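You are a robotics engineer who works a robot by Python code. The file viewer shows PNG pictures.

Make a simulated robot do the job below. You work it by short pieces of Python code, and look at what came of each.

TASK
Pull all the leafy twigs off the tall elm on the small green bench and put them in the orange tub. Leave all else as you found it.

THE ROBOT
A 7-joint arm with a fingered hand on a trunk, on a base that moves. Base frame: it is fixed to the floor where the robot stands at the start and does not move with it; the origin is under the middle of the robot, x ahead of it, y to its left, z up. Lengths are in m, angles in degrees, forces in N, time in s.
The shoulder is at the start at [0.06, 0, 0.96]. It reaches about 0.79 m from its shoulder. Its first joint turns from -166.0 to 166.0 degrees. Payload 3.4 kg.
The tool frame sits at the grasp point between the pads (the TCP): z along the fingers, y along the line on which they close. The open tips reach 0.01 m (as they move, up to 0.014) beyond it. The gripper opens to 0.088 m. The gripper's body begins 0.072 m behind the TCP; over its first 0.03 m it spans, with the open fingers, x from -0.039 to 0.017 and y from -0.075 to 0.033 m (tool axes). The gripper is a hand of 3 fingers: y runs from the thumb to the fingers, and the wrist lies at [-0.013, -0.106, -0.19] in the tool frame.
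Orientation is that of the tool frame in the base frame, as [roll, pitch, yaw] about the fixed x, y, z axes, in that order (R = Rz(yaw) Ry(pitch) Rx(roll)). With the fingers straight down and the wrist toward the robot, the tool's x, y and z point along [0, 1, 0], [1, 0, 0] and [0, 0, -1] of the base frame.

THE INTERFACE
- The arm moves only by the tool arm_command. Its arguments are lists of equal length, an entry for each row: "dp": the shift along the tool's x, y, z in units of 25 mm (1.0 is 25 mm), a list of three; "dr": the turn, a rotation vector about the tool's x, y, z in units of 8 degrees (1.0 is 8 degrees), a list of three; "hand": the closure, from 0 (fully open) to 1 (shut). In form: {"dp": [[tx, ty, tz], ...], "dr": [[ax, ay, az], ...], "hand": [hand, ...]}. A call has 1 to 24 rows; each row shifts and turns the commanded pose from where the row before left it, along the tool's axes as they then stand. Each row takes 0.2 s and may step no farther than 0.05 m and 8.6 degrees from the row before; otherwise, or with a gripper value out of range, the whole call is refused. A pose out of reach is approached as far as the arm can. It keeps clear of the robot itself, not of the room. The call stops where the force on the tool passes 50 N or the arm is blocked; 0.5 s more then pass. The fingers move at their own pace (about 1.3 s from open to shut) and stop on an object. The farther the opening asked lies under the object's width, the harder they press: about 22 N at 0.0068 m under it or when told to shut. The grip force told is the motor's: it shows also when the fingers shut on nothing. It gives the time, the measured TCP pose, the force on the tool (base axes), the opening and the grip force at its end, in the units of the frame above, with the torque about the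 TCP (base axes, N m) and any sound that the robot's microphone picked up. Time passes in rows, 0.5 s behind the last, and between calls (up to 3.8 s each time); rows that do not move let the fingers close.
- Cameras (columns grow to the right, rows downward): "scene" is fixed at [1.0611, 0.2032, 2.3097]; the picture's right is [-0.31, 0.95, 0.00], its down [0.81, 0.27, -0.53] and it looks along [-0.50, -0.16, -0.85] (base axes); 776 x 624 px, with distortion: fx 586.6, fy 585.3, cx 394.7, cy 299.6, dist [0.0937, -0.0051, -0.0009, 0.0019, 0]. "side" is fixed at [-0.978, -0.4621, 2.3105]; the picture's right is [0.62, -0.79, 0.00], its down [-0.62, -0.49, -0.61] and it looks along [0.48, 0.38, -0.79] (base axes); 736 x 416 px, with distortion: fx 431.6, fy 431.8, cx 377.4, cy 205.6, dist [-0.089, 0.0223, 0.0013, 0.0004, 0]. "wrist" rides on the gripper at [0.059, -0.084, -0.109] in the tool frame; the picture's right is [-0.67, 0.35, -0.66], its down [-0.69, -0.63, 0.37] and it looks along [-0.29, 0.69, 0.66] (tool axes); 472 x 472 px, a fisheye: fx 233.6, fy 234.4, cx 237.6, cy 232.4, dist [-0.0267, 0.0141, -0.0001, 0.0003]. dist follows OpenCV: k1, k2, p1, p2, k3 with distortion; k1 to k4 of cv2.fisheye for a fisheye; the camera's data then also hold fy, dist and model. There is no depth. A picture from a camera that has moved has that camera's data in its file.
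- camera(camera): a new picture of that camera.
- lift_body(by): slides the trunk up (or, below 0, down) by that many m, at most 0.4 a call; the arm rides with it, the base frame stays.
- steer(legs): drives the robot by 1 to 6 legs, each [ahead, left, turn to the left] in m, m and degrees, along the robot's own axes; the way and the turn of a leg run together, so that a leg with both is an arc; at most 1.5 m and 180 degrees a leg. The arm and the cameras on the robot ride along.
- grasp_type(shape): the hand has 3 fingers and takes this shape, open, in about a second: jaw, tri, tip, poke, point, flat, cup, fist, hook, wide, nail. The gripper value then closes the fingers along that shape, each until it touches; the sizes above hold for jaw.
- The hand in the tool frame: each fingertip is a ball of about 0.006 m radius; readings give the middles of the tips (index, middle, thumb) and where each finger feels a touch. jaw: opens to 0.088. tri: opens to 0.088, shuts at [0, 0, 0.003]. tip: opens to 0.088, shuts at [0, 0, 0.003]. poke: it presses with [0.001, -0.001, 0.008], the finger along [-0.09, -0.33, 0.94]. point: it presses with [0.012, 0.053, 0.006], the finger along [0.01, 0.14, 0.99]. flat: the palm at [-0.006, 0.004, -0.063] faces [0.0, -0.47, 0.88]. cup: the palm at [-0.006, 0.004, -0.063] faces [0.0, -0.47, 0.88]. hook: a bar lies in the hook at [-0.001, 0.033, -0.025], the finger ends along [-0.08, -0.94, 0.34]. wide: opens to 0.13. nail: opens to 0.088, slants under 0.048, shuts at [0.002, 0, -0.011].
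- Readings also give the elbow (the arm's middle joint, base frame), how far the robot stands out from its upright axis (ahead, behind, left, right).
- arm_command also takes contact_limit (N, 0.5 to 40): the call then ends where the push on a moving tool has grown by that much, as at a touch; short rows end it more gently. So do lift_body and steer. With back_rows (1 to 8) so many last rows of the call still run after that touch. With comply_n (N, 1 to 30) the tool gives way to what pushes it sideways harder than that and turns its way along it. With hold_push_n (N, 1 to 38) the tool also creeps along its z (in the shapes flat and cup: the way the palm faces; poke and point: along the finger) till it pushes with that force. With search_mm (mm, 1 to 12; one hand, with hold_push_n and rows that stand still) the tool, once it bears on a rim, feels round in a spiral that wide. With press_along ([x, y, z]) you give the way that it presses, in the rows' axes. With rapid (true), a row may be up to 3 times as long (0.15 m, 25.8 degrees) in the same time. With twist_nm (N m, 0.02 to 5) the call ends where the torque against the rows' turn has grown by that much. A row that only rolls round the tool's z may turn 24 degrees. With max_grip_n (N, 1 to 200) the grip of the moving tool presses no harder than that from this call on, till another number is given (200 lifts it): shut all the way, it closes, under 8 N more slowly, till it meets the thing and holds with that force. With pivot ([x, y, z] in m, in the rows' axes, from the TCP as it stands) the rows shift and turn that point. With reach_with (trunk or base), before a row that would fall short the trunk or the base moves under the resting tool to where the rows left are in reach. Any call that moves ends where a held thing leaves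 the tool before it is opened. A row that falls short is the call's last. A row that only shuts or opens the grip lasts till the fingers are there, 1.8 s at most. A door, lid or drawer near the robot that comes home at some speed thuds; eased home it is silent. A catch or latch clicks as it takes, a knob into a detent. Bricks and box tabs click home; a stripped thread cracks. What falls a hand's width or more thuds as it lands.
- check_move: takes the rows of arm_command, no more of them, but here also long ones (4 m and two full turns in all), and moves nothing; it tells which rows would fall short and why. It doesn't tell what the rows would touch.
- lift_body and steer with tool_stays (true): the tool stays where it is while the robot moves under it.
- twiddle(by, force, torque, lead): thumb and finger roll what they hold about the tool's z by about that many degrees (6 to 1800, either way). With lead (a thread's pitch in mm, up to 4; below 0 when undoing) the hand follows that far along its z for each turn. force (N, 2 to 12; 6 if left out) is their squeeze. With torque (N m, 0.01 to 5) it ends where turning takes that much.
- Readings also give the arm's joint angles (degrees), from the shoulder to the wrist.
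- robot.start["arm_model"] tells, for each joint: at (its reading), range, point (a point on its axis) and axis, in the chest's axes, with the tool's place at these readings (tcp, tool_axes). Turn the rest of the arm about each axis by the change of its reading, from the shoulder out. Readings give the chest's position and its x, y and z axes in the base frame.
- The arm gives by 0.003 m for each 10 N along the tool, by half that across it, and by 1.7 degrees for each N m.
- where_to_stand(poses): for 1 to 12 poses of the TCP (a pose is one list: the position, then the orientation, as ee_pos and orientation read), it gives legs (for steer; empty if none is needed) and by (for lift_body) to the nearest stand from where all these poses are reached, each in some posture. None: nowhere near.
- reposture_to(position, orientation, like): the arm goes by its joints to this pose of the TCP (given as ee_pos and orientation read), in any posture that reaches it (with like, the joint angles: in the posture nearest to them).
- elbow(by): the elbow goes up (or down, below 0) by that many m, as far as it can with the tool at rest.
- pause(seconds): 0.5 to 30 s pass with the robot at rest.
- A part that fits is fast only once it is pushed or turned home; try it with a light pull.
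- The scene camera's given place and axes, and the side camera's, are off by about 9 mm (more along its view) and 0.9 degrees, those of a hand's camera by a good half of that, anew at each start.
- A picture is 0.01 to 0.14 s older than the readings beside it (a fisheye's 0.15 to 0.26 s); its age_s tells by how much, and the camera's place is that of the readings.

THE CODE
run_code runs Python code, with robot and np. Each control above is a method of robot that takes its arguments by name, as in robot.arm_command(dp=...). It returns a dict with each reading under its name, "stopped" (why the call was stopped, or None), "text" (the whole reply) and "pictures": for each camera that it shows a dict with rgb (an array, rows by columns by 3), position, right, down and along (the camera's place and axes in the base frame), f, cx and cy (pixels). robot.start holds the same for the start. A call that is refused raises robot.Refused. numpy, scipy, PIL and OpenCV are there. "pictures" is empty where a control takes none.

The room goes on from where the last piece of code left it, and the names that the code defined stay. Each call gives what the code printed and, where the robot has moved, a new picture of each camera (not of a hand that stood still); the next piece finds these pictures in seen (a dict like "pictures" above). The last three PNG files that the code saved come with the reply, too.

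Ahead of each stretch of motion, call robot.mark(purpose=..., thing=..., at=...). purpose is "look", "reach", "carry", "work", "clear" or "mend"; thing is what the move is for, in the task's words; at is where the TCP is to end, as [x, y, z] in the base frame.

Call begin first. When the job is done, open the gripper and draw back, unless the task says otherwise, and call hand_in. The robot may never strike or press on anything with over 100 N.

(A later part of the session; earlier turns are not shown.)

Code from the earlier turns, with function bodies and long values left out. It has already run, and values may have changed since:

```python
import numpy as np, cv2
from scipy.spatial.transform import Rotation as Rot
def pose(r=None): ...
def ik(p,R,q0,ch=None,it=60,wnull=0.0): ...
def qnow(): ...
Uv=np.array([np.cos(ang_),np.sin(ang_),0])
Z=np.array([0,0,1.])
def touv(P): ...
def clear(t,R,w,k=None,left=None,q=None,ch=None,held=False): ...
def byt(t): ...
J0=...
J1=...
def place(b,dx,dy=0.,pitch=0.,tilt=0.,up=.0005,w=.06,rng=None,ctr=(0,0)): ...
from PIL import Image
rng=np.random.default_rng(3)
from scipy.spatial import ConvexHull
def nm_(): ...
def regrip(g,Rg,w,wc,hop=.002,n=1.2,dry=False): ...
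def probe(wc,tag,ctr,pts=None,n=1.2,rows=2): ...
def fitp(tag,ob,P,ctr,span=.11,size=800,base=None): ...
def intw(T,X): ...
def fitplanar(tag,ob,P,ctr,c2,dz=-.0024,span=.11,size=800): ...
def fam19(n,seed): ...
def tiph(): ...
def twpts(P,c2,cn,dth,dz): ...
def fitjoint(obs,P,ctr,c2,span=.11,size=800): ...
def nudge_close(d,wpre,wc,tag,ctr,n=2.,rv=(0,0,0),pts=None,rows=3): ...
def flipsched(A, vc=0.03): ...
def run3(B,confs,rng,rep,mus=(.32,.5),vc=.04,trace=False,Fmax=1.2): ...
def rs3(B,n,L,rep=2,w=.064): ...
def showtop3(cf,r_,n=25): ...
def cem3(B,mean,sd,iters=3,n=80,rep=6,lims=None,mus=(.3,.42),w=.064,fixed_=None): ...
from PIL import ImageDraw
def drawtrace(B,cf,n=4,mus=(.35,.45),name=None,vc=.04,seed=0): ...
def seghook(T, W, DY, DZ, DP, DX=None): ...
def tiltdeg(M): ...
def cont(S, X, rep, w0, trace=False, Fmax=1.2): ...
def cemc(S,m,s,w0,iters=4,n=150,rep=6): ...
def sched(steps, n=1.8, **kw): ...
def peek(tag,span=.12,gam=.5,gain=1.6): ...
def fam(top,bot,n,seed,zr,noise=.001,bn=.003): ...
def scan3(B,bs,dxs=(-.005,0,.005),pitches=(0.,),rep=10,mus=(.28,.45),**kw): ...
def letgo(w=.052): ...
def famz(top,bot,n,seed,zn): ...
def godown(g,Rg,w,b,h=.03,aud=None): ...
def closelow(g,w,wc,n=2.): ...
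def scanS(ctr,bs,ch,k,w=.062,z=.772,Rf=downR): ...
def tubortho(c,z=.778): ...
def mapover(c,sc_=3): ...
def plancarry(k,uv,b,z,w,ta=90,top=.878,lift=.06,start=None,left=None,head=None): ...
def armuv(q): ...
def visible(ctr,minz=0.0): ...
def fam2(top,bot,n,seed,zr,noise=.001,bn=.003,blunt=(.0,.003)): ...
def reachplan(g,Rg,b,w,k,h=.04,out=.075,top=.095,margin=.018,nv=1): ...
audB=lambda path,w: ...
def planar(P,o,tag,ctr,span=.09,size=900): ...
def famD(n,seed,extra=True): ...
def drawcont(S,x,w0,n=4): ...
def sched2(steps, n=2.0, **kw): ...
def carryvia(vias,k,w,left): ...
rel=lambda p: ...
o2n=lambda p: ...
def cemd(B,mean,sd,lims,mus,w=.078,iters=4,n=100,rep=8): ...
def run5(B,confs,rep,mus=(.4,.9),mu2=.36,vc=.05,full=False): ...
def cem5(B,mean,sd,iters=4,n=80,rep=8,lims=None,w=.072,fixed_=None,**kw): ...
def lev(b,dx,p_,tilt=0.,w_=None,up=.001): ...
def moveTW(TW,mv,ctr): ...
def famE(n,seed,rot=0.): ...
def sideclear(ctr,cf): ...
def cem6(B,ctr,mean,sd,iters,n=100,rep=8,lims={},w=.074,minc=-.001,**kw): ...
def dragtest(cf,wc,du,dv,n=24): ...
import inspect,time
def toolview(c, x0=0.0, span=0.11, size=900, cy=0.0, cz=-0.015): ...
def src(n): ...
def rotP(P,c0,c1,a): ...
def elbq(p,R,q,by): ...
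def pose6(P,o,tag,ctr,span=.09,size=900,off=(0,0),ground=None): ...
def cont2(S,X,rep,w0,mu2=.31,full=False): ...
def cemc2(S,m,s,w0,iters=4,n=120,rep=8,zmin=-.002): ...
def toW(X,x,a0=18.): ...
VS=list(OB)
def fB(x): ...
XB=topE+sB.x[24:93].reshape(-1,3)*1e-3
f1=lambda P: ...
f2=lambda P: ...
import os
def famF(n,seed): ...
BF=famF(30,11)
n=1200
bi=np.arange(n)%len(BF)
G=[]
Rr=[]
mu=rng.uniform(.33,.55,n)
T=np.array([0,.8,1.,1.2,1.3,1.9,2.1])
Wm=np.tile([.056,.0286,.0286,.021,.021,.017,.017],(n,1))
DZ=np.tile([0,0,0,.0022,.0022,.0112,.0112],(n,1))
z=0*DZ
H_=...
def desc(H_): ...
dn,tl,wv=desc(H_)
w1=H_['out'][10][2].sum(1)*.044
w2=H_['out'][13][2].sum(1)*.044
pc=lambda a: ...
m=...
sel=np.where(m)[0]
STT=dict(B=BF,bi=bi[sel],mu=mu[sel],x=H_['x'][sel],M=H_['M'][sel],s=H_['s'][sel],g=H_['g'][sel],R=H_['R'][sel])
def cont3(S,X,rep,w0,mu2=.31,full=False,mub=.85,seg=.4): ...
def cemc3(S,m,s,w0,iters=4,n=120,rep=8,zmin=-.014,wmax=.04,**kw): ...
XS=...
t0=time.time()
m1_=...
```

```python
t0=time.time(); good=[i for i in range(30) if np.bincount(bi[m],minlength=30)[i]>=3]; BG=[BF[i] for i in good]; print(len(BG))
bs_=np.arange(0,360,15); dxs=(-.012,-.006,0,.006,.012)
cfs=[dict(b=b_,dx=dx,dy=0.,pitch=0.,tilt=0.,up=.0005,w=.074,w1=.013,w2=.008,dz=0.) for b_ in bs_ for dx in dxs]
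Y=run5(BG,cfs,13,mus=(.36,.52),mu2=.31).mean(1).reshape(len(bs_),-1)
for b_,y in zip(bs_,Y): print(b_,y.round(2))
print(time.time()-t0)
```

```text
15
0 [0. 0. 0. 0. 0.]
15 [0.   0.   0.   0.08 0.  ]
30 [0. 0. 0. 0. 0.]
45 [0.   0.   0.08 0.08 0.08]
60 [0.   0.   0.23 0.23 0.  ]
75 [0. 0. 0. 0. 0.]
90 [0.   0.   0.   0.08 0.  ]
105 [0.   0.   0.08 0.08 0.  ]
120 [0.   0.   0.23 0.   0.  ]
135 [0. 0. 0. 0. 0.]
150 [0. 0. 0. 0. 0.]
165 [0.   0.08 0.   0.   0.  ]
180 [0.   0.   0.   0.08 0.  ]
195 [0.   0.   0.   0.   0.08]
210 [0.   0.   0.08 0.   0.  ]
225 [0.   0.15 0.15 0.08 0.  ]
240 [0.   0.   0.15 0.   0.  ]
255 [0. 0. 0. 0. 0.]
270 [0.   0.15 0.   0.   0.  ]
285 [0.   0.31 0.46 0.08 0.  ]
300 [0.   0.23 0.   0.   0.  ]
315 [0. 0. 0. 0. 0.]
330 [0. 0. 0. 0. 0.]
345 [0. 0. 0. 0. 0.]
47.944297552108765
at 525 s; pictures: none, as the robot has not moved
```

```python
t0=time.time()
def famF2(n,seed):
    rg_=np.random.default_rng(seed); out=[]
    for i in range(n):
        T=XB.copy(); T[:,2]-=rg_.uniform(0,.0012); T[12,2]=rg_.uniform(.028,.036); T[[11,19,3],0]-=rg_.uniform(0,.0025); T[[18,20,5],0]+=rg_.uniform(0,.0015); T[7,2]=rg_.uniform(.0005,.004); T[8,2]=rg_.uniform(.002,.005); T[[7,8],:2]+=np.array([-.7,.7])*rg_.uniform(-.001,.002)
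        out+=fam2(T,np.array([[-.008,.004,0],[0,-.012,0],[.003,.009,0],[.008,-.015,0]]),1,seed*200+i,(0,1e-6),noise=.0011,bn=.002,blunt=(.001,.003))
    return out
BL=famF2(110,13); print(time.time()-t0)
rep=8; n=len(BL)*rep; bi=np.arange(n)%len(BL); G=[];Rr=[]
for i in range(n):
    g_,R_=place(5+rng.normal()*2,rng.normal()*.001,rng.normal()*.001,-2.,1.,.0024+rng.normal()*.0006,.062,rng); G.append(g_);Rr.append(R_)
mu=rng.uniform(.35,.52,n); Wm=np.tile([.056,.0286,.0286,.021,.021,.017,.017],(n,1)); DZ=np.tile([0,0,0,.0022,.0022,.0112,.0112],(n,1)); z=0*DZ
H_=simulate4(BL,bi,np.array(G),np.array(Rr),Wm[:,0],mu,hook=seghook(T,Wm,z,DZ,z),tc=2.1,tl=.001,v=.04,trace=True,mub=.85)
dn,tl,wv=desc(H_); w1=H_['out'][10][2].sum(1)*.044; w2=H_['out'][13][2].sum(1)*.044
c1=((wv-.0226)/.0015)**2+((w2-.0286)/.0015)**2+((w1-.030)/.0015)**2+((dn[:,4]-11)/8)**2+(((dn[:,0]+dn[:,2])/2-45)/7)**2+20*(H_['fn'][:,4]<.3)
L1=np.exp(-c1/2).reshape(rep,-1).mean(0)
G=[];Rr=[]
for i in range(n):
    g_,R_=place(128+rng.normal()*2,.002+rng.normal()*.001,rng.normal()*.001,0,0,.003+rng.normal()*.0005,.05,rng); G.append(g_);Rr.append(R_)
Wm=np.tile([.058,.039,.039],(n,1)); z=0*Wm
H2=simulate4(BL,bi,np.array(G),np.array(Rr),Wm[:,0],mu,hook=seghook(np.array([0,.5,.9]),Wm,z,z,z),tc=.9,tl=.001,v=.04,trace=True,mub=.85)
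dn2,tl2,wv2=desc(H2); print('TF w',pc(wv2*1e3),'thumb',pc(dn2[:,4]),'idx',pc(dn2[:,0]),'tilt',pc(tl2),'mid touches',(H2['fn'][:,2]>.05).mean())
c2=((wv2-.0402)/.002)**2+((dn2[:,4]-31)/6)**2+((dn2[:,0]-3)/7)**2+8*(H2['fn'][:,4]<.1)
L2=np.exp(-c2/2).reshape(rep,-1).mean(0); LL=L1*L2; od=np.argsort(-LL); print(LL[od[:25]].round(4),time.time()-t0); BK=[BL[i] for i in od[:20]]
```

```text
37.73300075531006
TF w [39.  39.  40.8] thumb [25.2 42.3 52.5] idx [ 4.6  9.1 13.8] tilt [0.8 2.2 4.7] mid touches 0.038636363636363635
[0.0475 0.0404 0.0404 0.0379 0.0379 0.0377 0.0338 0.0302 0.0293 0.0281 0.0261 0.026  0.0184 0.018  0.0149 0.0145 0.0124 0.0115 0.0113 0.0102 0.0094
 0.0092 0.0092 0.0089 0.0087] 75.27771997451782
at 525 s; pictures: none, as the robot has not moved
```

```python
t0=time.time(); BK=BK[:16]; RES={}
for b0,dx0 in ((285,-.002),(110,.002),(58,.003),(230,-.002)):
    print('---',b0)
    RES[b0]=cem5(BK,dict(b=b0,dx=dx0,pitch=0,tilt=0),dict(b=9,dx=.004,pitch=7,tilt=10),iters=4,n=60,rep=10,w=.072,fixed_=dict(up=.0007,w1=.013,w2=.008,dz=0.),mus=(.36,.52),mu2=.31)
print(run5(BK,list(RES.values()),80,mus=(.36,.52),mu2=.31).mean(1),run5(BK,list(RES.values()),80,mus=(.36,.52),mu2=.38).mean(1),time.time()-t0)
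```

```text
--- 285
0 mean 0.07 elite 0.26 {'b': (280.4, 8.5), 'dx': (-3.3, 3.3), 'pitch': (1.3, 4.3), 'tilt': (-0.6, 6.7)}
1 mean 0.10 elite 0.28 {'b': (278.3, 6.7), 'dx': (-2.5, 3.1), 'pitch': (0.8, 3.5), 'tilt': (-0.8, 5.1)}
2 mean 0.12 elite 0.31 {'b': (279.1, 5.8), 'dx': (-1.6, 2.4), 'pitch': (0.8, 2.7), 'tilt': (0.1, 4.1)}
3 mean 0.22 elite 0.42 {'b': (278.3, 4.7), 'dx': (-1.8, 2.1), 'pitch': (0.9, 2.3), 'tilt': (-0.0, 4.0)}
--- 110
0 mean 0.01 elite 0.04 {'b': (107.1, 8.1), 'dx': (3.9, 4.0), 'pitch': (-0.6, 6.5), 'tilt': (-0.7, 11.0)}
1 mean 0.01 elite 0.08 {'b': (108.2, 7.2), 'dx': (3.6, 3.4), 'pitch': (-2.6, 5.0), 'tilt': (-5.6, 11.1)}
2 mean 0.01 elite 0.07 {'b': (103.4, 7.4), 'dx': (4.7, 3.6), 'pitch': (-3.0, 5.1), 'tilt': (-4.9, 10.2)}
3 mean 0.02 elite 0.08 {'b': (102.8, 6.2), 'dx': (5.4, 3.1), 'pitch': (-4.7, 4.6), 'tilt': (-0.5, 10.7)}
--- 58
0 mean 0.04 elite 0.14 {'b': (57.6, 8.5), 'dx': (3.6, 3.4), 'pitch': (-1.3, 4.7), 'tilt': (-1.7, 10.6)}
1 mean 0.06 elite 0.18 {'b': (50.0, 7.7), 'dx': (4.4, 2.9), 'pitch': (-1.0, 3.6), 'tilt': (-3.2, 11.1)}
2 mean 0.06 elite 0.17 {'b': (47.6, 6.0), 'dx': (5.1, 2.2), 'pitch': (0.7, 3.2), 'tilt': (-6.0, 11.6)}
3 mean 0.07 elite 0.18 {'b': (48.4, 5.0), 'dx': (4.9, 2.0), 'pitch': (1.1, 2.6), 'tilt': (-4.5, 13.3)}
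--- 230
0 mean 0.03 elite 0.14 {'b': (231.6, 8.5), 'dx': (-2.7, 3.7), 'pitch': (-2.4, 5.3), 'tilt': (-5.0, 11.7)}
1 mean 0.03 elite 0.13 {'b': (231.2, 7.7), 'dx': (-1.5, 3.3), 'pitch': (-3.9, 4.8), 'tilt': (-5.1, 11.1)}
2 mean 0.04 elite 0.13 {'b': (230.0, 6.5), 'dx': (-1.5, 2.9), 'pitch': (-3.3, 3.6), 'tilt': (-0.1, 10.3)}
3 mean 0.05 elite 0.15 {'b': (229.8, 7.3), 'dx': (-1.2, 2.6), 'pitch': (-2.7, 2.6), 'tilt': (3.2, 14.8)}
[0.3125 0.0375 0.1875 0.075 ] [0.5625 0.0625 0.2    0.175 ] 240.29676127433777
at 525 s; pictures: none, as the robot has not moved
```

```python
def drawc(S,x,w0,n=4,name='k1.png',fr=None,**kw):
    ok,ok1,o,o2=cont3(S,x,n,w0,full=True,**kw); out=o['out']; fr=fr or np.linspace(0,len(out)-1,9).astype(int); Sz=215; im=Image.new('RGB',(Sz*len(fr),Sz*2*n),'white'); d=ImageDraw.Draw(im)
    for i in range(n):
        j=o['j'][i]; V=S['B'][S['bi'][j]]['V']; V=V[np.abs(V).sum(1)>0]; H=ConvexHull(V); y=S['R'][j][:,1].copy(); y[2]=0; y/=np.linalg.norm(y); xx=np.cross(y,[0,0,-1.]); g0=S['g'][j]
        for c,k in enumerate(fr):
            t_,x_,s_,fn,M_,g,R,Pt=out[k]; W_=V@M_[i].T+x_[i]; J=(J0+(J1-J0)*s_[i,[0,0,1]][:,None,None]).reshape(9,3)@R[i].T+g[i]
            for row,f in enumerate((lambda P:np.c_[(P-g0)@y*2200+Sz*.4,Sz-15-P[:,2]*2200],lambda P:np.c_[(P-g0)@y*2200+Sz*.4,(P-g0)@xx*2200+Sz/2])):
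                o_=np.array([c*Sz,(2*i+row)*Sz]); p=f(W_)+o_
                for tr in H.simplices: d.polygon([tuple(p[a]) for a in tr],outline=(0,150,0))
                q=f(J)+o_
                for a in (0,3,6):
                    col=(200,0,0) if a==6 else (0,0,200); d.line([tuple(q[a]),tuple(q[a+1]),tuple(q[a+2])],fill=col,width=2); d.ellipse([q[a,0]-13,q[a,1]-13,q[a,0]+13,q[a,1]+13],outline=col)
                if row==0: d.line([tuple(o_+[0,Sz-15]),tuple(o_+[Sz,Sz-15])],fill=0); d.text(tuple(o_+4),'t%.1f w%.0f ok%d%d F%.1f'%(t_,s_[i].sum()*44,ok1[i],ok[i],fn[i,4:].sum()),fill=0)
    im.save(name)
drawc(STT,m1_,.022)
```

```text
at 525 s; pictures: k1.png
```

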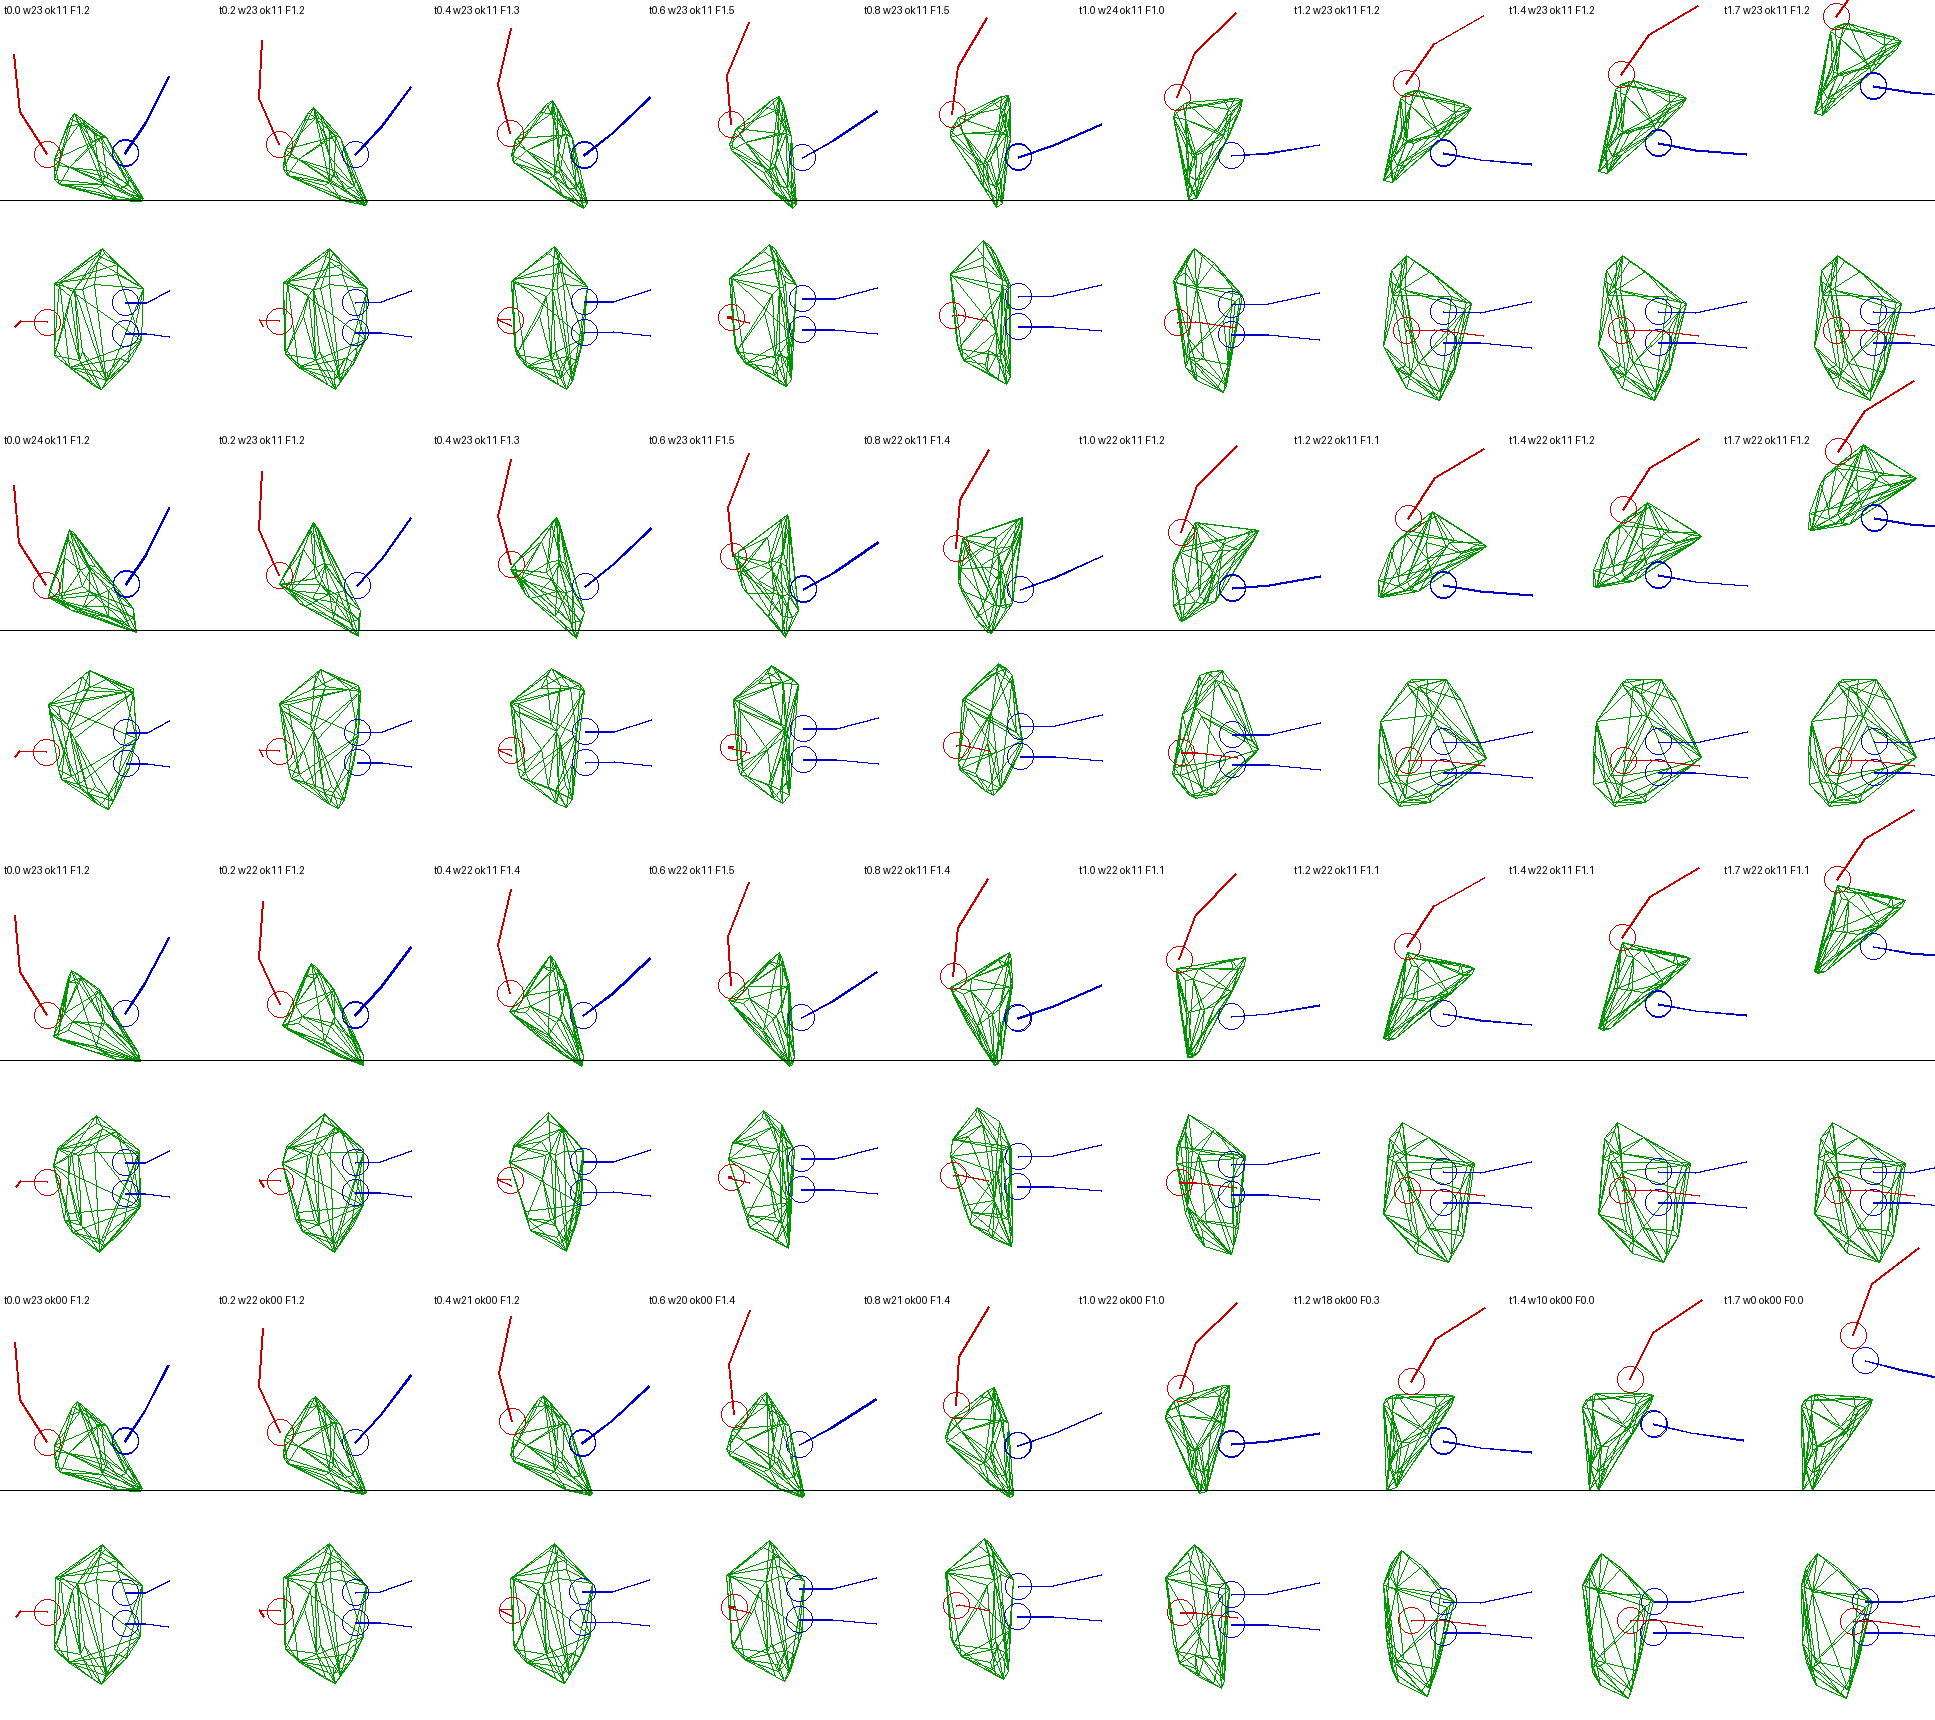

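```python
wgt=np.exp(-c1/2)*(L2[bi]+.02); sel=np.argsort(-wgt)[:90]; print(len(set(bi[sel])),pc(c1[sel]),pc(mu[sel]*100),pc(tl[sel]))
STT=dict(B=BL,bi=bi[sel],mu=mu[sel],x=H_['x'][sel],M=H_['M'][sel],s=H_['s'][sel],g=H_['g'][sel],R=H_['R'][sel])
ub=sorted(set(bi[sel])); STT['B']=[BL[i] for i in ub]; STT['bi']=np.array([ub.index(i) for i in bi[sel]])
t0=time.time(); print('big pitch',cont3(STT,m1_,60,.022))
XS=np.array([[.012,.014,.004,18,0,.012,.024,.005,35,0,.012,dy,dz,35,0,.032,dy+e,dz+.003,8,0,.008,dy+e,dz+.003,8,0] for dy in (.034,.042,.05) for dz in (.002,.006) for e in (-.006,0)])
print(cont3(STT,XS,24,.022).reshape(3,2,2).round(2).tolist(),time.time()-t0)
drawc(STT,XS[6],.022,fr=[0,4,8,10,12,14,16,18,22])
```

```text
26 [2.8 4.5 6.1] [35.9 42.7 48.8] [21.8 25.1 29.1]
big pitch [0.4683]
[[[0.12, 0.12], [0.12, 0.12]], [[0.12, 0.19], [0.17, 0.07]], [[0.17, 0.33], [0.0, 0.05]]] 10.791789054870605
at 525 s; pictures: k1.png
```

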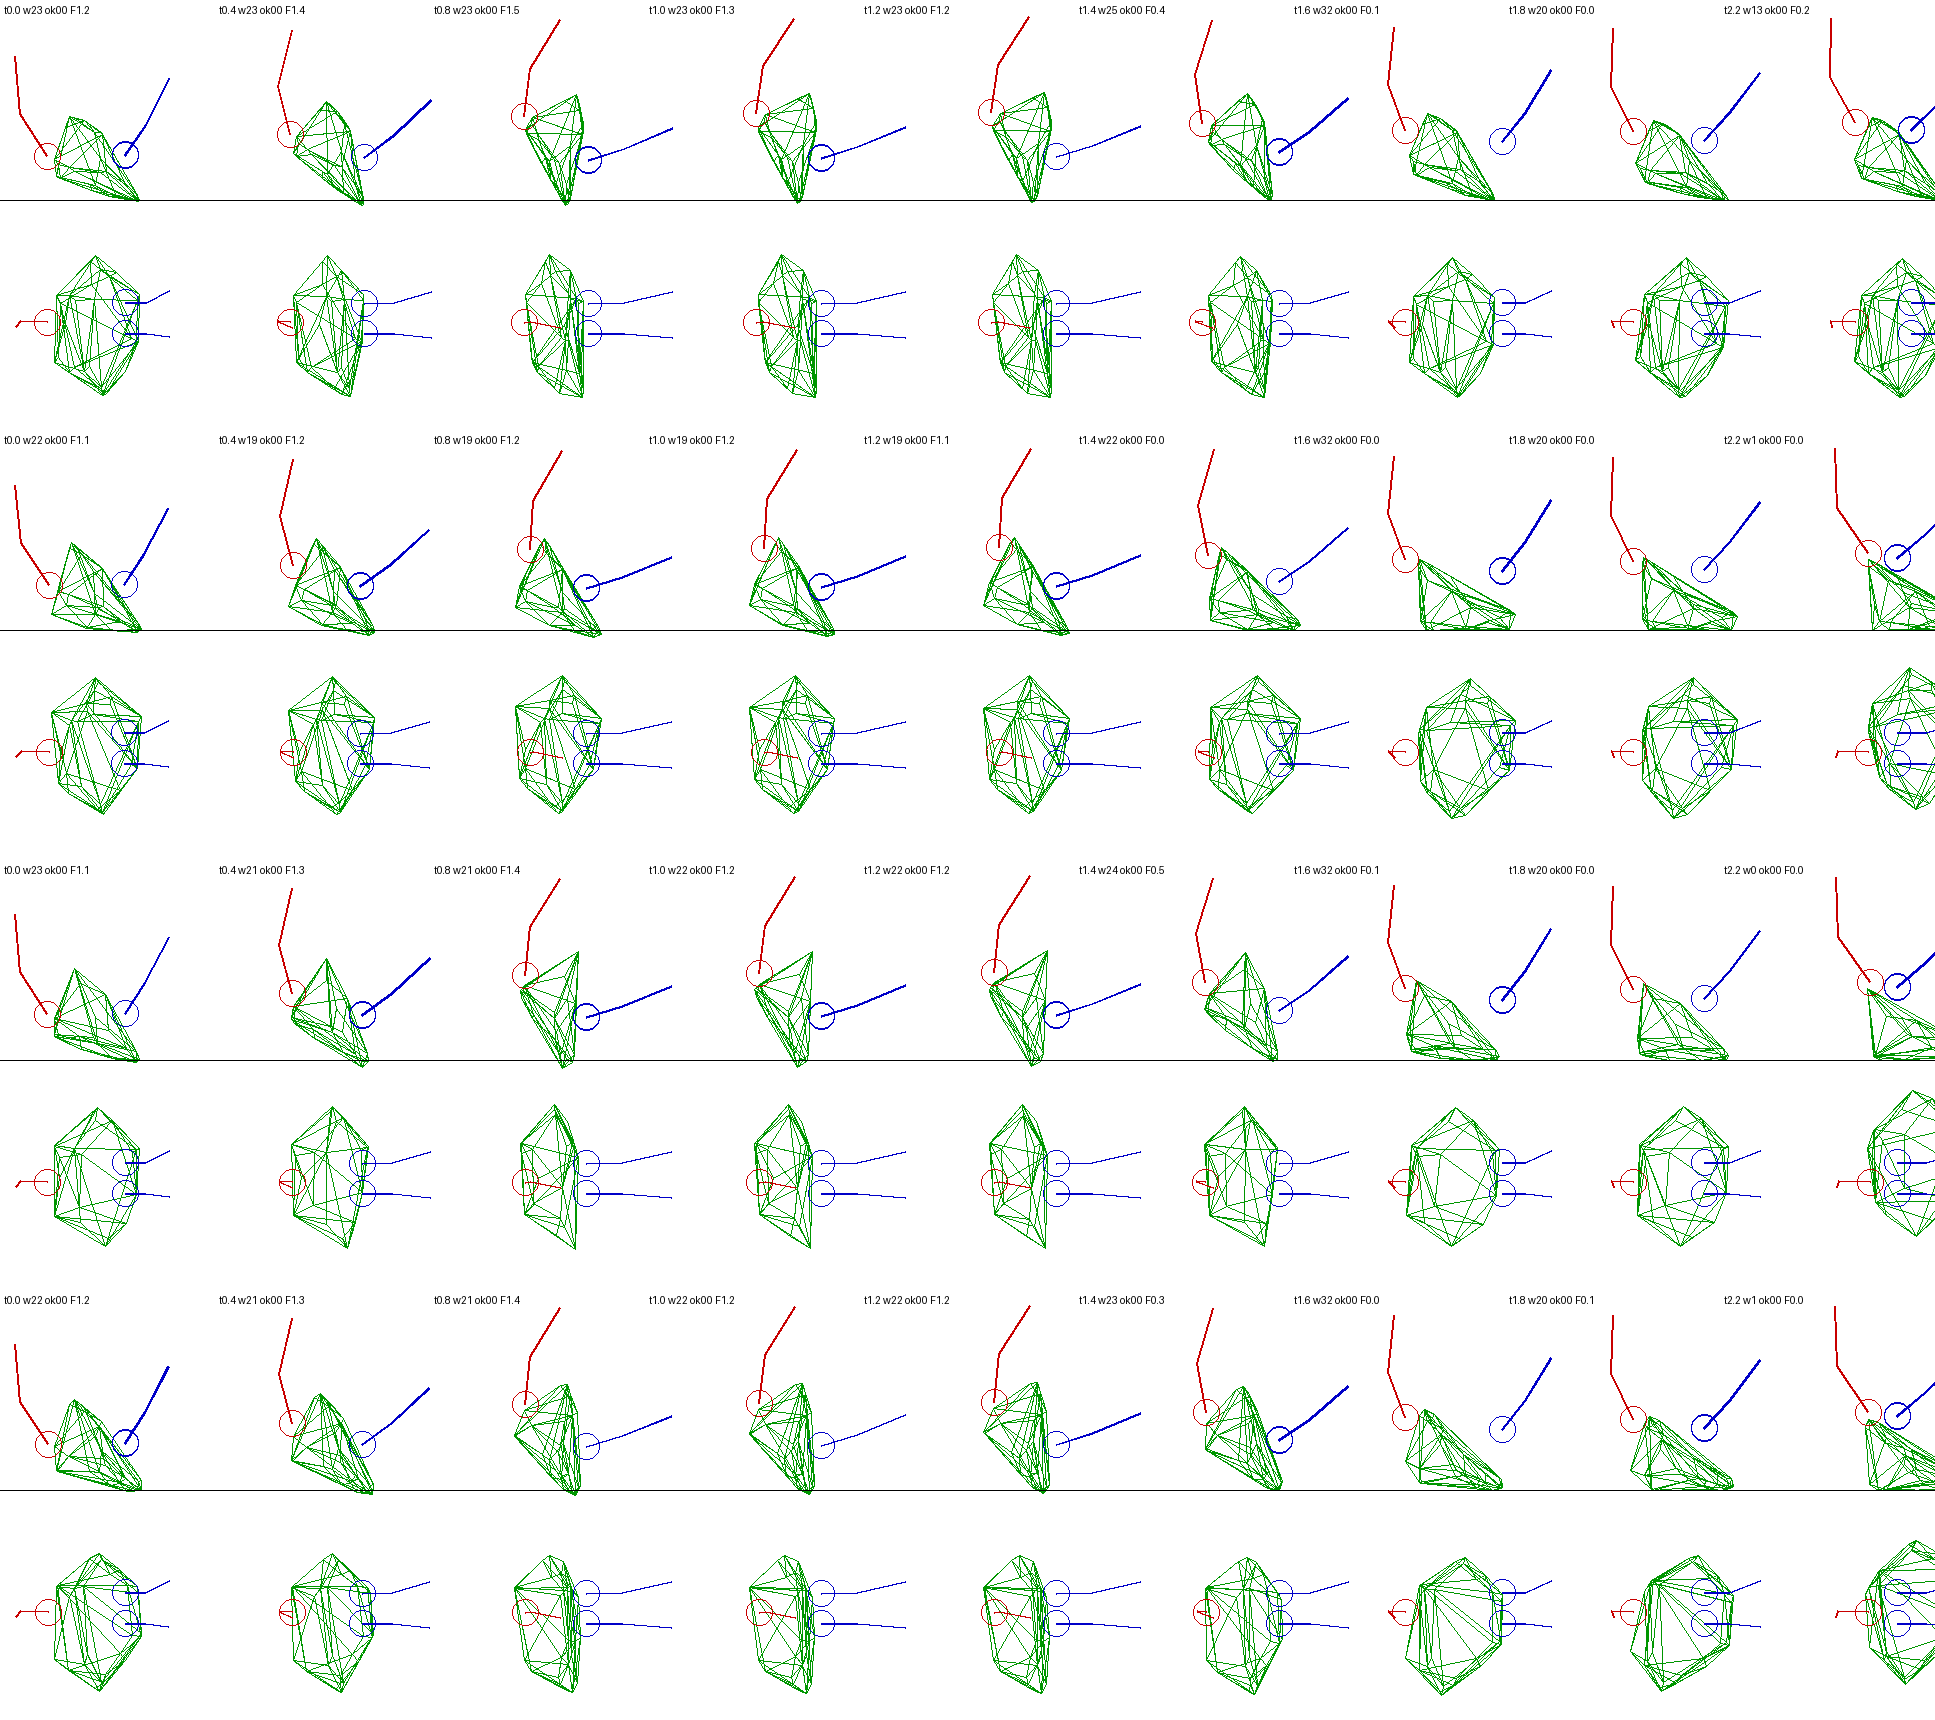

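```python
BC=STT['B']; t0=time.time()
def flatS(B,cf,n=200,mus=(.35,.5),wq=.046):
    G=[];Rr=[]
    for i in range(n):
        g_,R_=place(cf['b'],cf['dx'],0.,cf['pitch']+rng.normal()*.5,cf.get('tilt',0.),cf['up']+rng.normal()*.0003,.034,rng); G.append(g_);Rr.append(R_)
    bi=np.arange(n)%len(B)
    return dict(B=B,bi=bi,mu=rng.uniform(*mus,n),x=np.array([B[j]['cm'] for j in bi],np.float32),M=np.tile(np.eye(3,dtype=np.float32),(n,1,1)),s=np.full((n,2),wq/.088,np.float32),g=np.array(G,np.float32),R=np.array(Rr,np.float32))
print(place(5,0,0,0,0,0,.034)[0],(J0+(J1-J0)*.034/.088)[:,0])
for up in (.0003,.001,.002,.003):
  for p in (-1,1.5):
    SF=flatS(BC,dict(b=7,dx=.001,pitch=p,up=up),wq=.052)
    XS=np.array([[.036,0,0,0,0,.022,0,0,0,0,.018,.004,.006,0,0,.012,.008,.016,0,0],[.036,0,0,0,0,.022,.008,0,0,0,.018,.016,.006,0,0,.012,.024,.016,0,0],[.036,0,0,0,0,.020,0,0,0,0,.014,0,0,0,0,.012,0,.008,0,0]])
    print(up,p,cont3(SF,XS,52,.052).round(2),round(time.time()-t0))
```

```text
[0.     0.     0.0093] [[ 0.005   0.023   0.0033]
 [-0.009   0.023   0.0033]
 [ 0.     -0.0233  0.0028]]
0.0003 -1 [0.19 0.17 0.18] 5
0.0003 1.5 [0.12 0.14 0.16] 10
0.001 -1 [0.19 0.24 0.16] 15
0.001 1.5 [0.14 0.11 0.15] 20
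0.002 -1 [0.27 0.26 0.18] 24
0.002 1.5 [0.12 0.18 0.12] 28
0.003 -1 [0.16 0.15 0.19] 32
0.003 1.5 [0.13 0.16 0.08] 37
at 525 s; pictures: none, as the robot has not moved
```

```python
SF=flatS(BC,dict(b=7,dx=.001,pitch=0,up=.0003),wq=.052)
drawc(SF,XS[1],.052,fr=[2,4,6,8,10,12,14,16,20])
```

```text
at 525 s; pictures: k1.png
```

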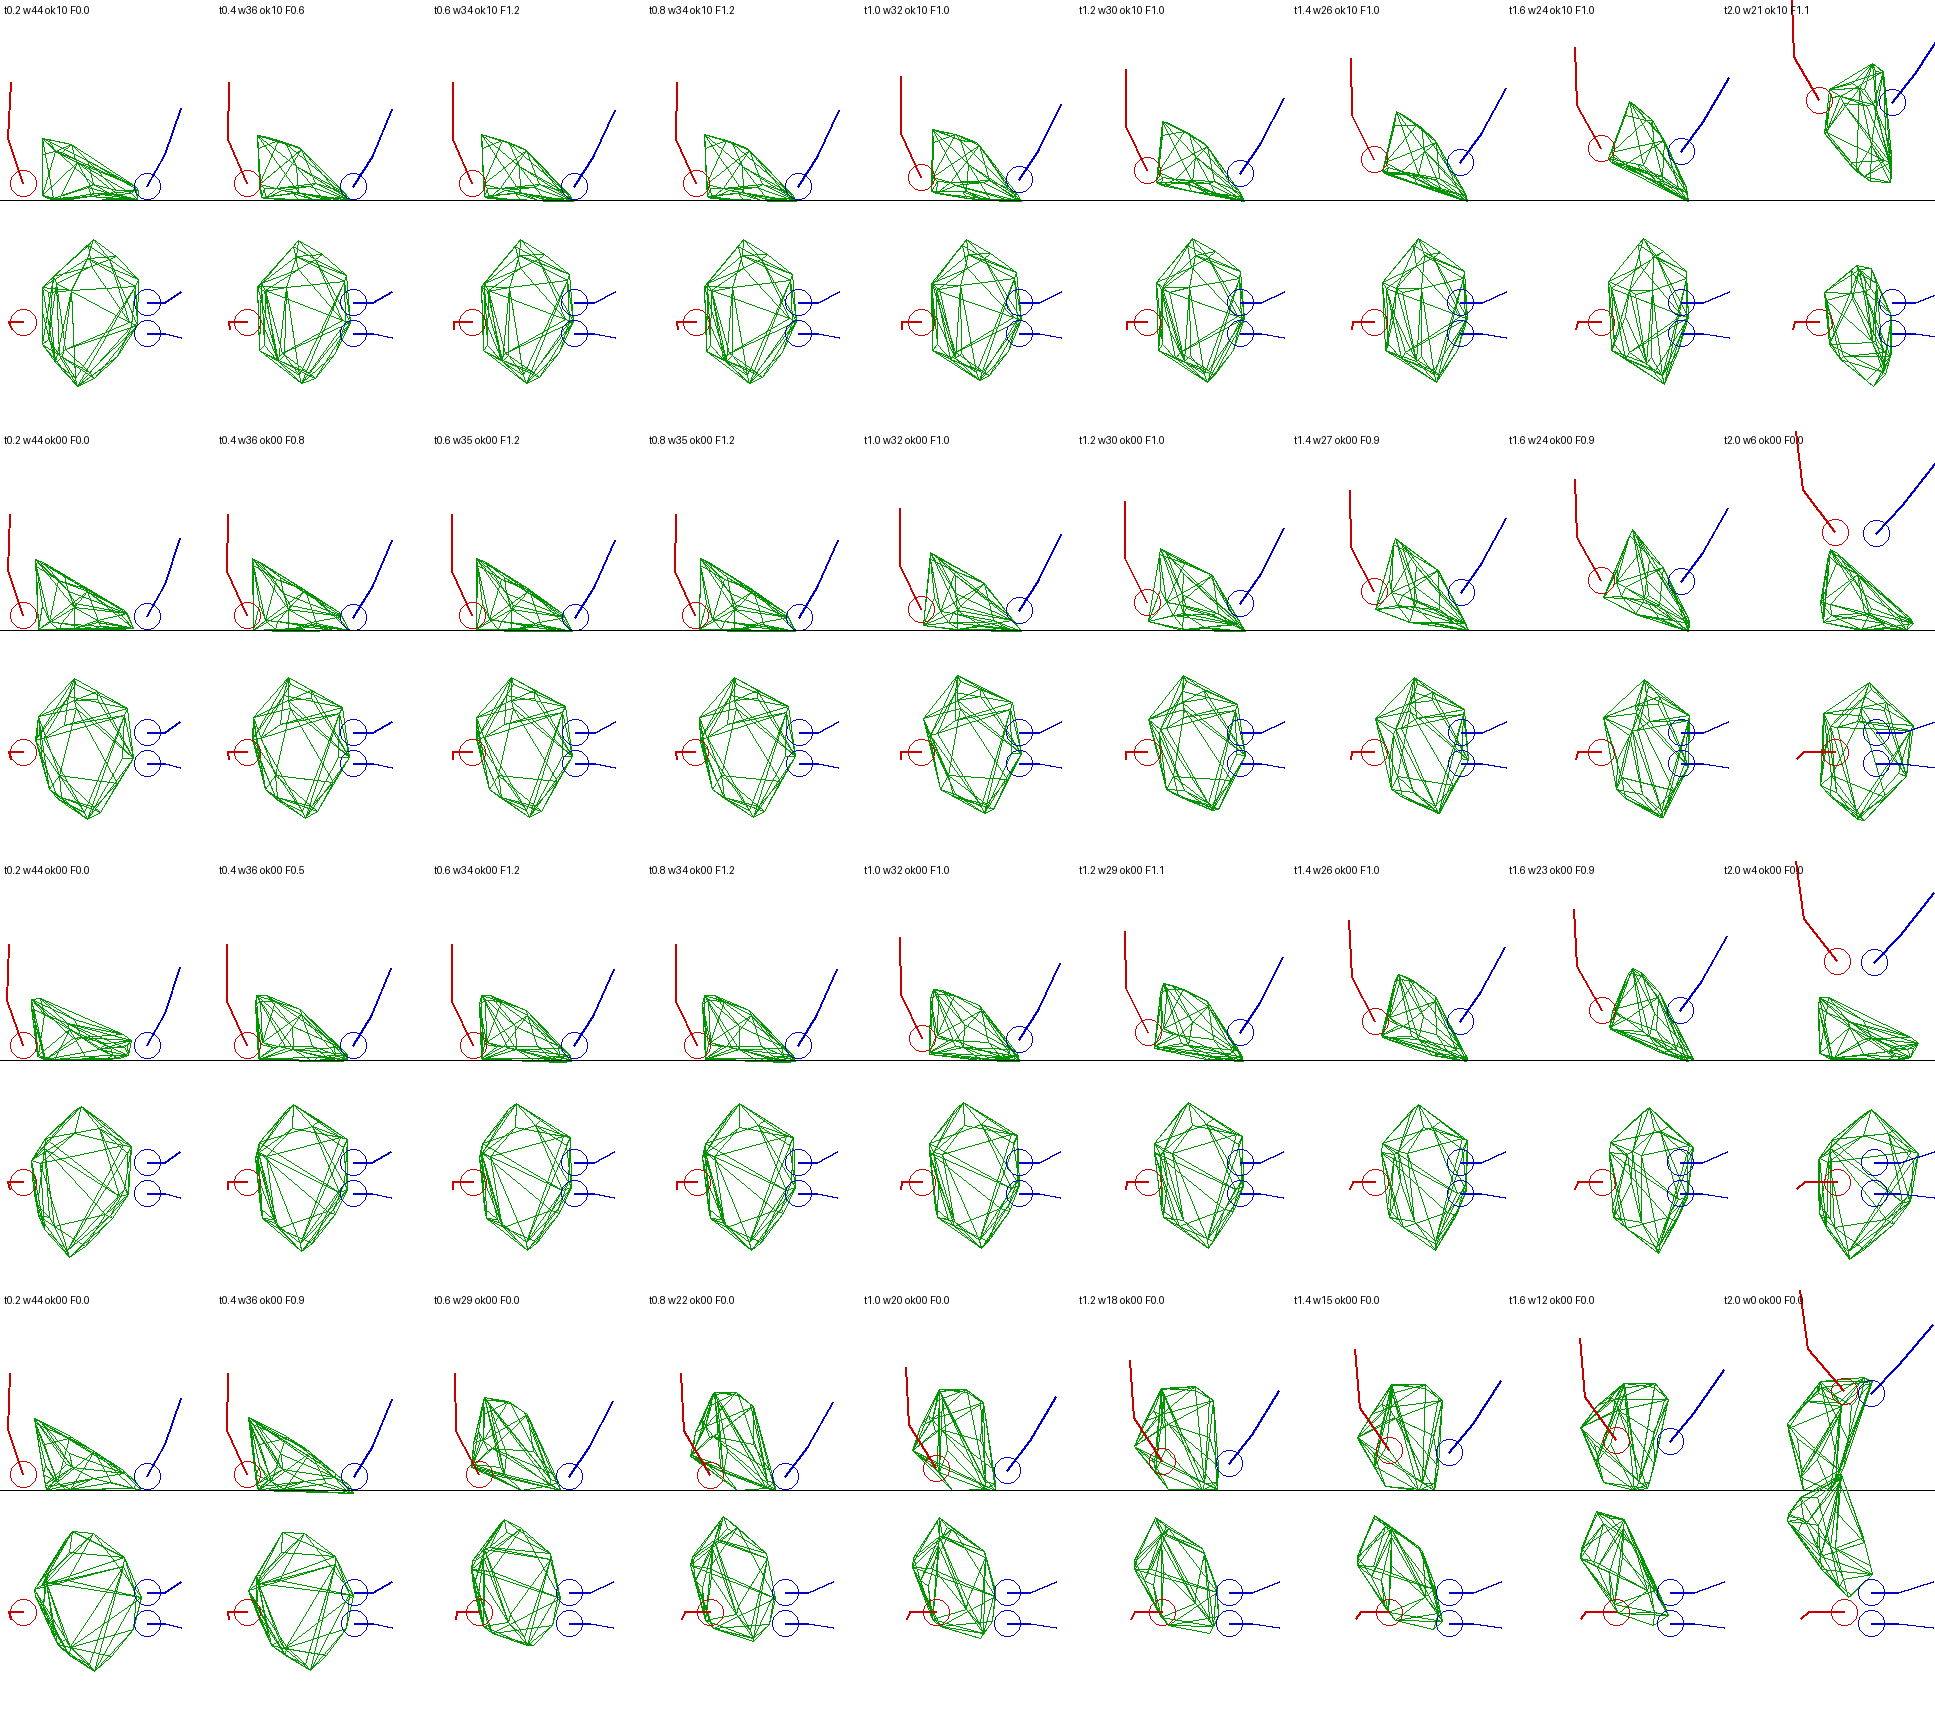

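```python
t0=time.time(); bs_=np.arange(0,360,15); dxs=(-.012,-.006,0,.006,.012)
for sch in (dict(w1=.036,w2=.016,dz=.018),dict(w1=.024,w2=.012,dz=.014)):
    cfs=[dict(b=b_,dx=dx,dy=0.,pitch=0.,tilt=0.,up=.0005,w=.074,**sch) for b_ in bs_ for dx in dxs]
    Y=run5(BK,cfs,16,mus=(.36,.52),mu2=.33).mean(1).reshape(len(bs_),-1); print(sch)
    for b_,y in zip(bs_,Y):
        if y.max()>.15: print(b_,y.round(2))
print(time.time()-t0)
```

```text
{'w1': 0.036, 'w2': 0.016, 'dz': 0.018}
15 [0.06 0.5  0.38 0.44 0.  ]
30 [0.06 0.   0.06 0.38 0.  ]
45 [0.   0.   0.   0.25 0.06]
60 [0.   0.   0.   0.12 0.25]
75 [0.   0.   0.   0.19 0.  ]
180 [0.06 0.   0.12 0.12 0.19]
195 [0.06 0.19 0.06 0.19 0.  ]
225 [0.   0.19 0.31 0.   0.  ]
240 [0.   0.12 0.19 0.12 0.  ]
255 [0.   0.19 0.44 0.   0.  ]
270 [0.   0.19 0.19 0.   0.  ]
285 [0.   0.12 0.38 0.12 0.  ]
300 [0.   0.19 0.   0.   0.  ]
{'w1': 0.024, 'w2': 0.012, 'dz': 0.014}
0 [0.06 0.19 0.19 0.06 0.  ]
15 [0.31 0.44 0.38 0.38 0.  ]
30 [0.   0.06 0.19 0.19 0.  ]
45 [0.   0.   0.19 0.31 0.  ]
60 [0.   0.   0.06 0.19 0.12]
75 [0.   0.   0.19 0.19 0.  ]
90 [0.   0.   0.19 0.19 0.  ]
165 [0.   0.06 0.19 0.12 0.06]
180 [0.   0.   0.25 0.12 0.06]
225 [0.   0.06 0.19 0.06 0.  ]
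240 [0.   0.12 0.19 0.   0.  ]
255 [0.06 0.19 0.   0.   0.  ]
270 [0.   0.38 0.25 0.   0.  ]
285 [0.   0.19 0.31 0.   0.  ]
91.92909383773804
at 525 s; pictures: none, as the robot has not moved
```

```python
t,R=pose(); yh=R[:,1].copy(); yh[2]=0; yh/=np.linalg.norm(yh); xh=np.cross(yh,-Z)
for du in (0,.02,.04):
  q=qnow(); out=[]
  for p in (20,35,45,55,62,70):
    Rp=R@Rot.from_euler('x',p,degrees=True).as_matrix(); tip=t+R@np.array([0,.017,.003])+Uv*du+yh*.006; tip[2]=.761+.016; tp=tip-Rp@np.array([0,.017,.003]); q,e=ik(tp,Rp,q); c_=clear(tp,Rp,.022,6,[16],q); out.append((p,round(float(c_[0]),3),round(float(c_[2]),3),round(np.degrees(q[5])),round(e,3)))
  print(du,out)
def f2t(F,w0=.022,p0=-2.,zf0=.022):
    # rows of (w, y of fingertips, height of fingertips, pitch, dx) -> TCP shifts; the opening used for the offset is about the twig's width
    F=np.array(F,float); A=F.reshape(F.shape[:-1]+(-1,5)).copy(); off=lambda w,p:((w/2+.006)*np.cos(np.radians(p))-.003*np.sin(np.radians(p)),-(w/2+.006)*np.sin(np.radians(p))-.003*np.cos(np.radians(p)))
    o0=off(w0,p0); o1=off(np.maximum(A[...,0],.023),A[...,3]+p0); A[...,1]+=o0[0]-o1[0]; A[...,2]+=-zf0+o0[1]-o1[1]; return A.reshape(F.shape)
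def cemF(S,m,s,w0,iters=4,n=120,rep=8,pmax=57,score=None,zf0=.022,p0=-2.,**kw):
    m=np.array(m,float); s=np.array(s,float); K=len(m)//5; U=np.array([1e3,1e3,1e3,1,1e3]*K)
    for it in range(iters):
        X=m+rng.normal(size=(n,5*K))*s; X[:,3::5]=np.clip(X[:,3::5],-20,pmax); X[:,2::5]=np.maximum(X[:,2::5],.0075+np.maximum(0,X[:,3::5]-50)*.0006); X[:,0::5]=np.clip(X[:,0::5],0.005,.045)
        y=(score or cont3)(S,f2t(X,w0,p0,zf0),rep,w0,**kw); el=np.argsort(-y-rng.random(n)*1e-3)[:n//6]; m=X[el].mean(0); s=.4*s+.6*X[el].std(0); print(it,'mean %.2f elite %.2f'%(y.mean(),y[el].mean()),(m*U).round(1).reshape(-1,5).tolist())
    return m,s
t0=time.time()
FS=np.array([[.012,.012,za,15,0,.012,.018,za,35,0,.012,.024,zb,55,0,.012,.024+dy,zc,55,0] for za,zb in ((.012,.013),(.017,.017)) for zc in (.018,.024,.03) for dy in (0,.012,.024)])
print(cont3(STT,f2t(FS),24,.022).reshape(2,3,3).round(2).tolist(),time.time()-t0)
```

```text
0 [(20, 0.035, 0.009, 38, np.float64(0.0)), (35, 0.035, 0.009, 58, np.float64(0.0)), (45, 0.028, 0.009, 73, np.float64(0.0)), (55, 0.008, 0.006, 89, np.float64(0.0)), (62, -0.025, -0.001, 106, np.float64(0.0)), (70, -0.022, -0.008, 114, np.float64(0.018))]
0.02 [(20, 0.026, 0.009, 36, np.float64(0.0)), (35, 0.029, 0.009, 56, np.float64(0.0)), (45, 0.027, 0.009, 69, np.float64(0.0)), (55, 0.015, 0.006, 84, np.float64(0.0)), (62, -0.004, 0.004, 96, np.float64(0.0)), (70, -0.024, -0.001, 115, np.float64(0.003))]
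0.04 [(20, 0.013, 0.009, 34, np.float64(0.0)), (35, 0.023, 0.009, 53, np.float64(0.0)), (45, 0.024, 0.009, 67, np.float64(0.0)), (55, 0.017, 0.006, 80, np.float64(0.0)), (62, 0.005, 0.004, 90, np.float64(0.0)), (70, -0.019, -0.001, 104, np.float64(0.0))]
[[[0.42, 0.23, 0.38], [0.43, 0.49, 0.35], [0.27, 0.37, 0.15]], [[0.38, 0.45, 0.33], [0.23, 0.5, 0.26], [0.44, 0.45, 0.45]]] 10.393049716949463
at 525 s; pictures: none, as the robot has not moved
```

```python
t0=time.time()
mF,sF=cemF(STT,[.02,.014,.012,12,0, .016,.022,.012,35,0, .012,.028,.016,50,0, .012,.038,.022,50,0, .012,.042,.026,48,0],[.008,.006,.004,8,.002, .008,.008,.004,8,.003, .008,.008,.005,5,.003, .008,.01,.005,5,.004, .006,.012,.006,10,.004],.022,8,n=110,rep=7,pmax=53)
print(cont3(STT,f2t(mF),100,.022),time.time()-t0); drawc(STT,f2t(mF),.022,fr=[0,4,8,10,12,14,16,20,24])
```

```text
0 mean 0.22 elite 0.51 [[20.5, 16.1, 12.9, 12.3, 0.1], [17.2, 23.3, 12.3, 34.7, -0.0], [9.6, 29.8, 14.9, 49.6, 0.1], [14.0, 35.3, 18.8, 49.8, 2.6], [11.7, 38.4, 23.4, 48.7, -0.6]]
1 mean 0.30 elite 0.66 [[23.4, 18.7, 12.3, 10.5, 0.3], [17.0, 25.0, 12.7, 37.9, 0.7], [11.3, 29.2, 16.3, 49.1, 0.4], [12.9, 35.7, 17.6, 50.8, 1.7], [11.7, 36.1, 24.7, 50.2, -1.9]]
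2 mean 0.32 elite 0.65 [[26.0, 20.5, 11.9, 8.1, -0.2], [16.6, 25.1, 13.2, 38.9, 1.1], [12.0, 25.2, 17.9, 48.6, 0.3], [12.1, 37.7, 18.4, 50.9, 1.8], [10.7, 36.6, 24.3, 50.3, -0.3]]
3 mean 0.36 elite 0.70 [[26.4, 20.7, 10.9, 6.1, -0.3], [16.3, 22.9, 13.3, 38.0, 1.2], [13.5, 25.0, 18.3, 49.1, -0.2], [12.8, 39.1, 16.6, 51.4, 2.4], [11.1, 38.8, 21.8, 49.4, -0.6]]
4 mean 0.43 elite 0.82 [[28.2, 20.6, 11.3, 0.2, 0.1], [17.7, 20.4, 13.8, 38.3, 0.5], [15.8, 22.6, 16.8, 48.2, -0.2], [12.9, 41.4, 15.7, 50.9, 1.5], [10.8, 36.0, 20.5, 49.6, 0.2]]
5 mean 0.45 elite 0.80 [[29.8, 19.1, 10.6, -3.3, -0.2], [17.2, 19.4, 14.5, 37.4, 0.4], [16.2, 20.1, 15.6, 49.0, 0.0], [12.3, 39.7, 15.8, 51.3, 2.1], [10.5, 36.1, 18.0, 49.4, 0.9]]
6 mean 0.48 elite 0.88 [[31.9, 19.1, 9.8, -6.9, 0.3], [18.5, 20.1, 15.2, 36.5, 0.4], [16.1, 22.5, 16.4, 48.3, -1.8], [11.7, 42.0, 17.4, 51.9, 1.1], [10.1, 40.3, 17.7, 49.5, -0.5]]
7 mean 0.66 elite 0.96 [[33.5, 17.7, 10.1, -8.5, 0.3], [18.6, 19.4, 15.3, 37.1, 0.1], [15.9, 23.5, 17.0, 47.4, -2.1], [10.8, 43.2, 18.1, 51.5, 2.6], [9.5, 42.1, 18.3, 49.2, 0.9]]
[0.872] 172.20461440086365
at 525 s; pictures: k1.png
```

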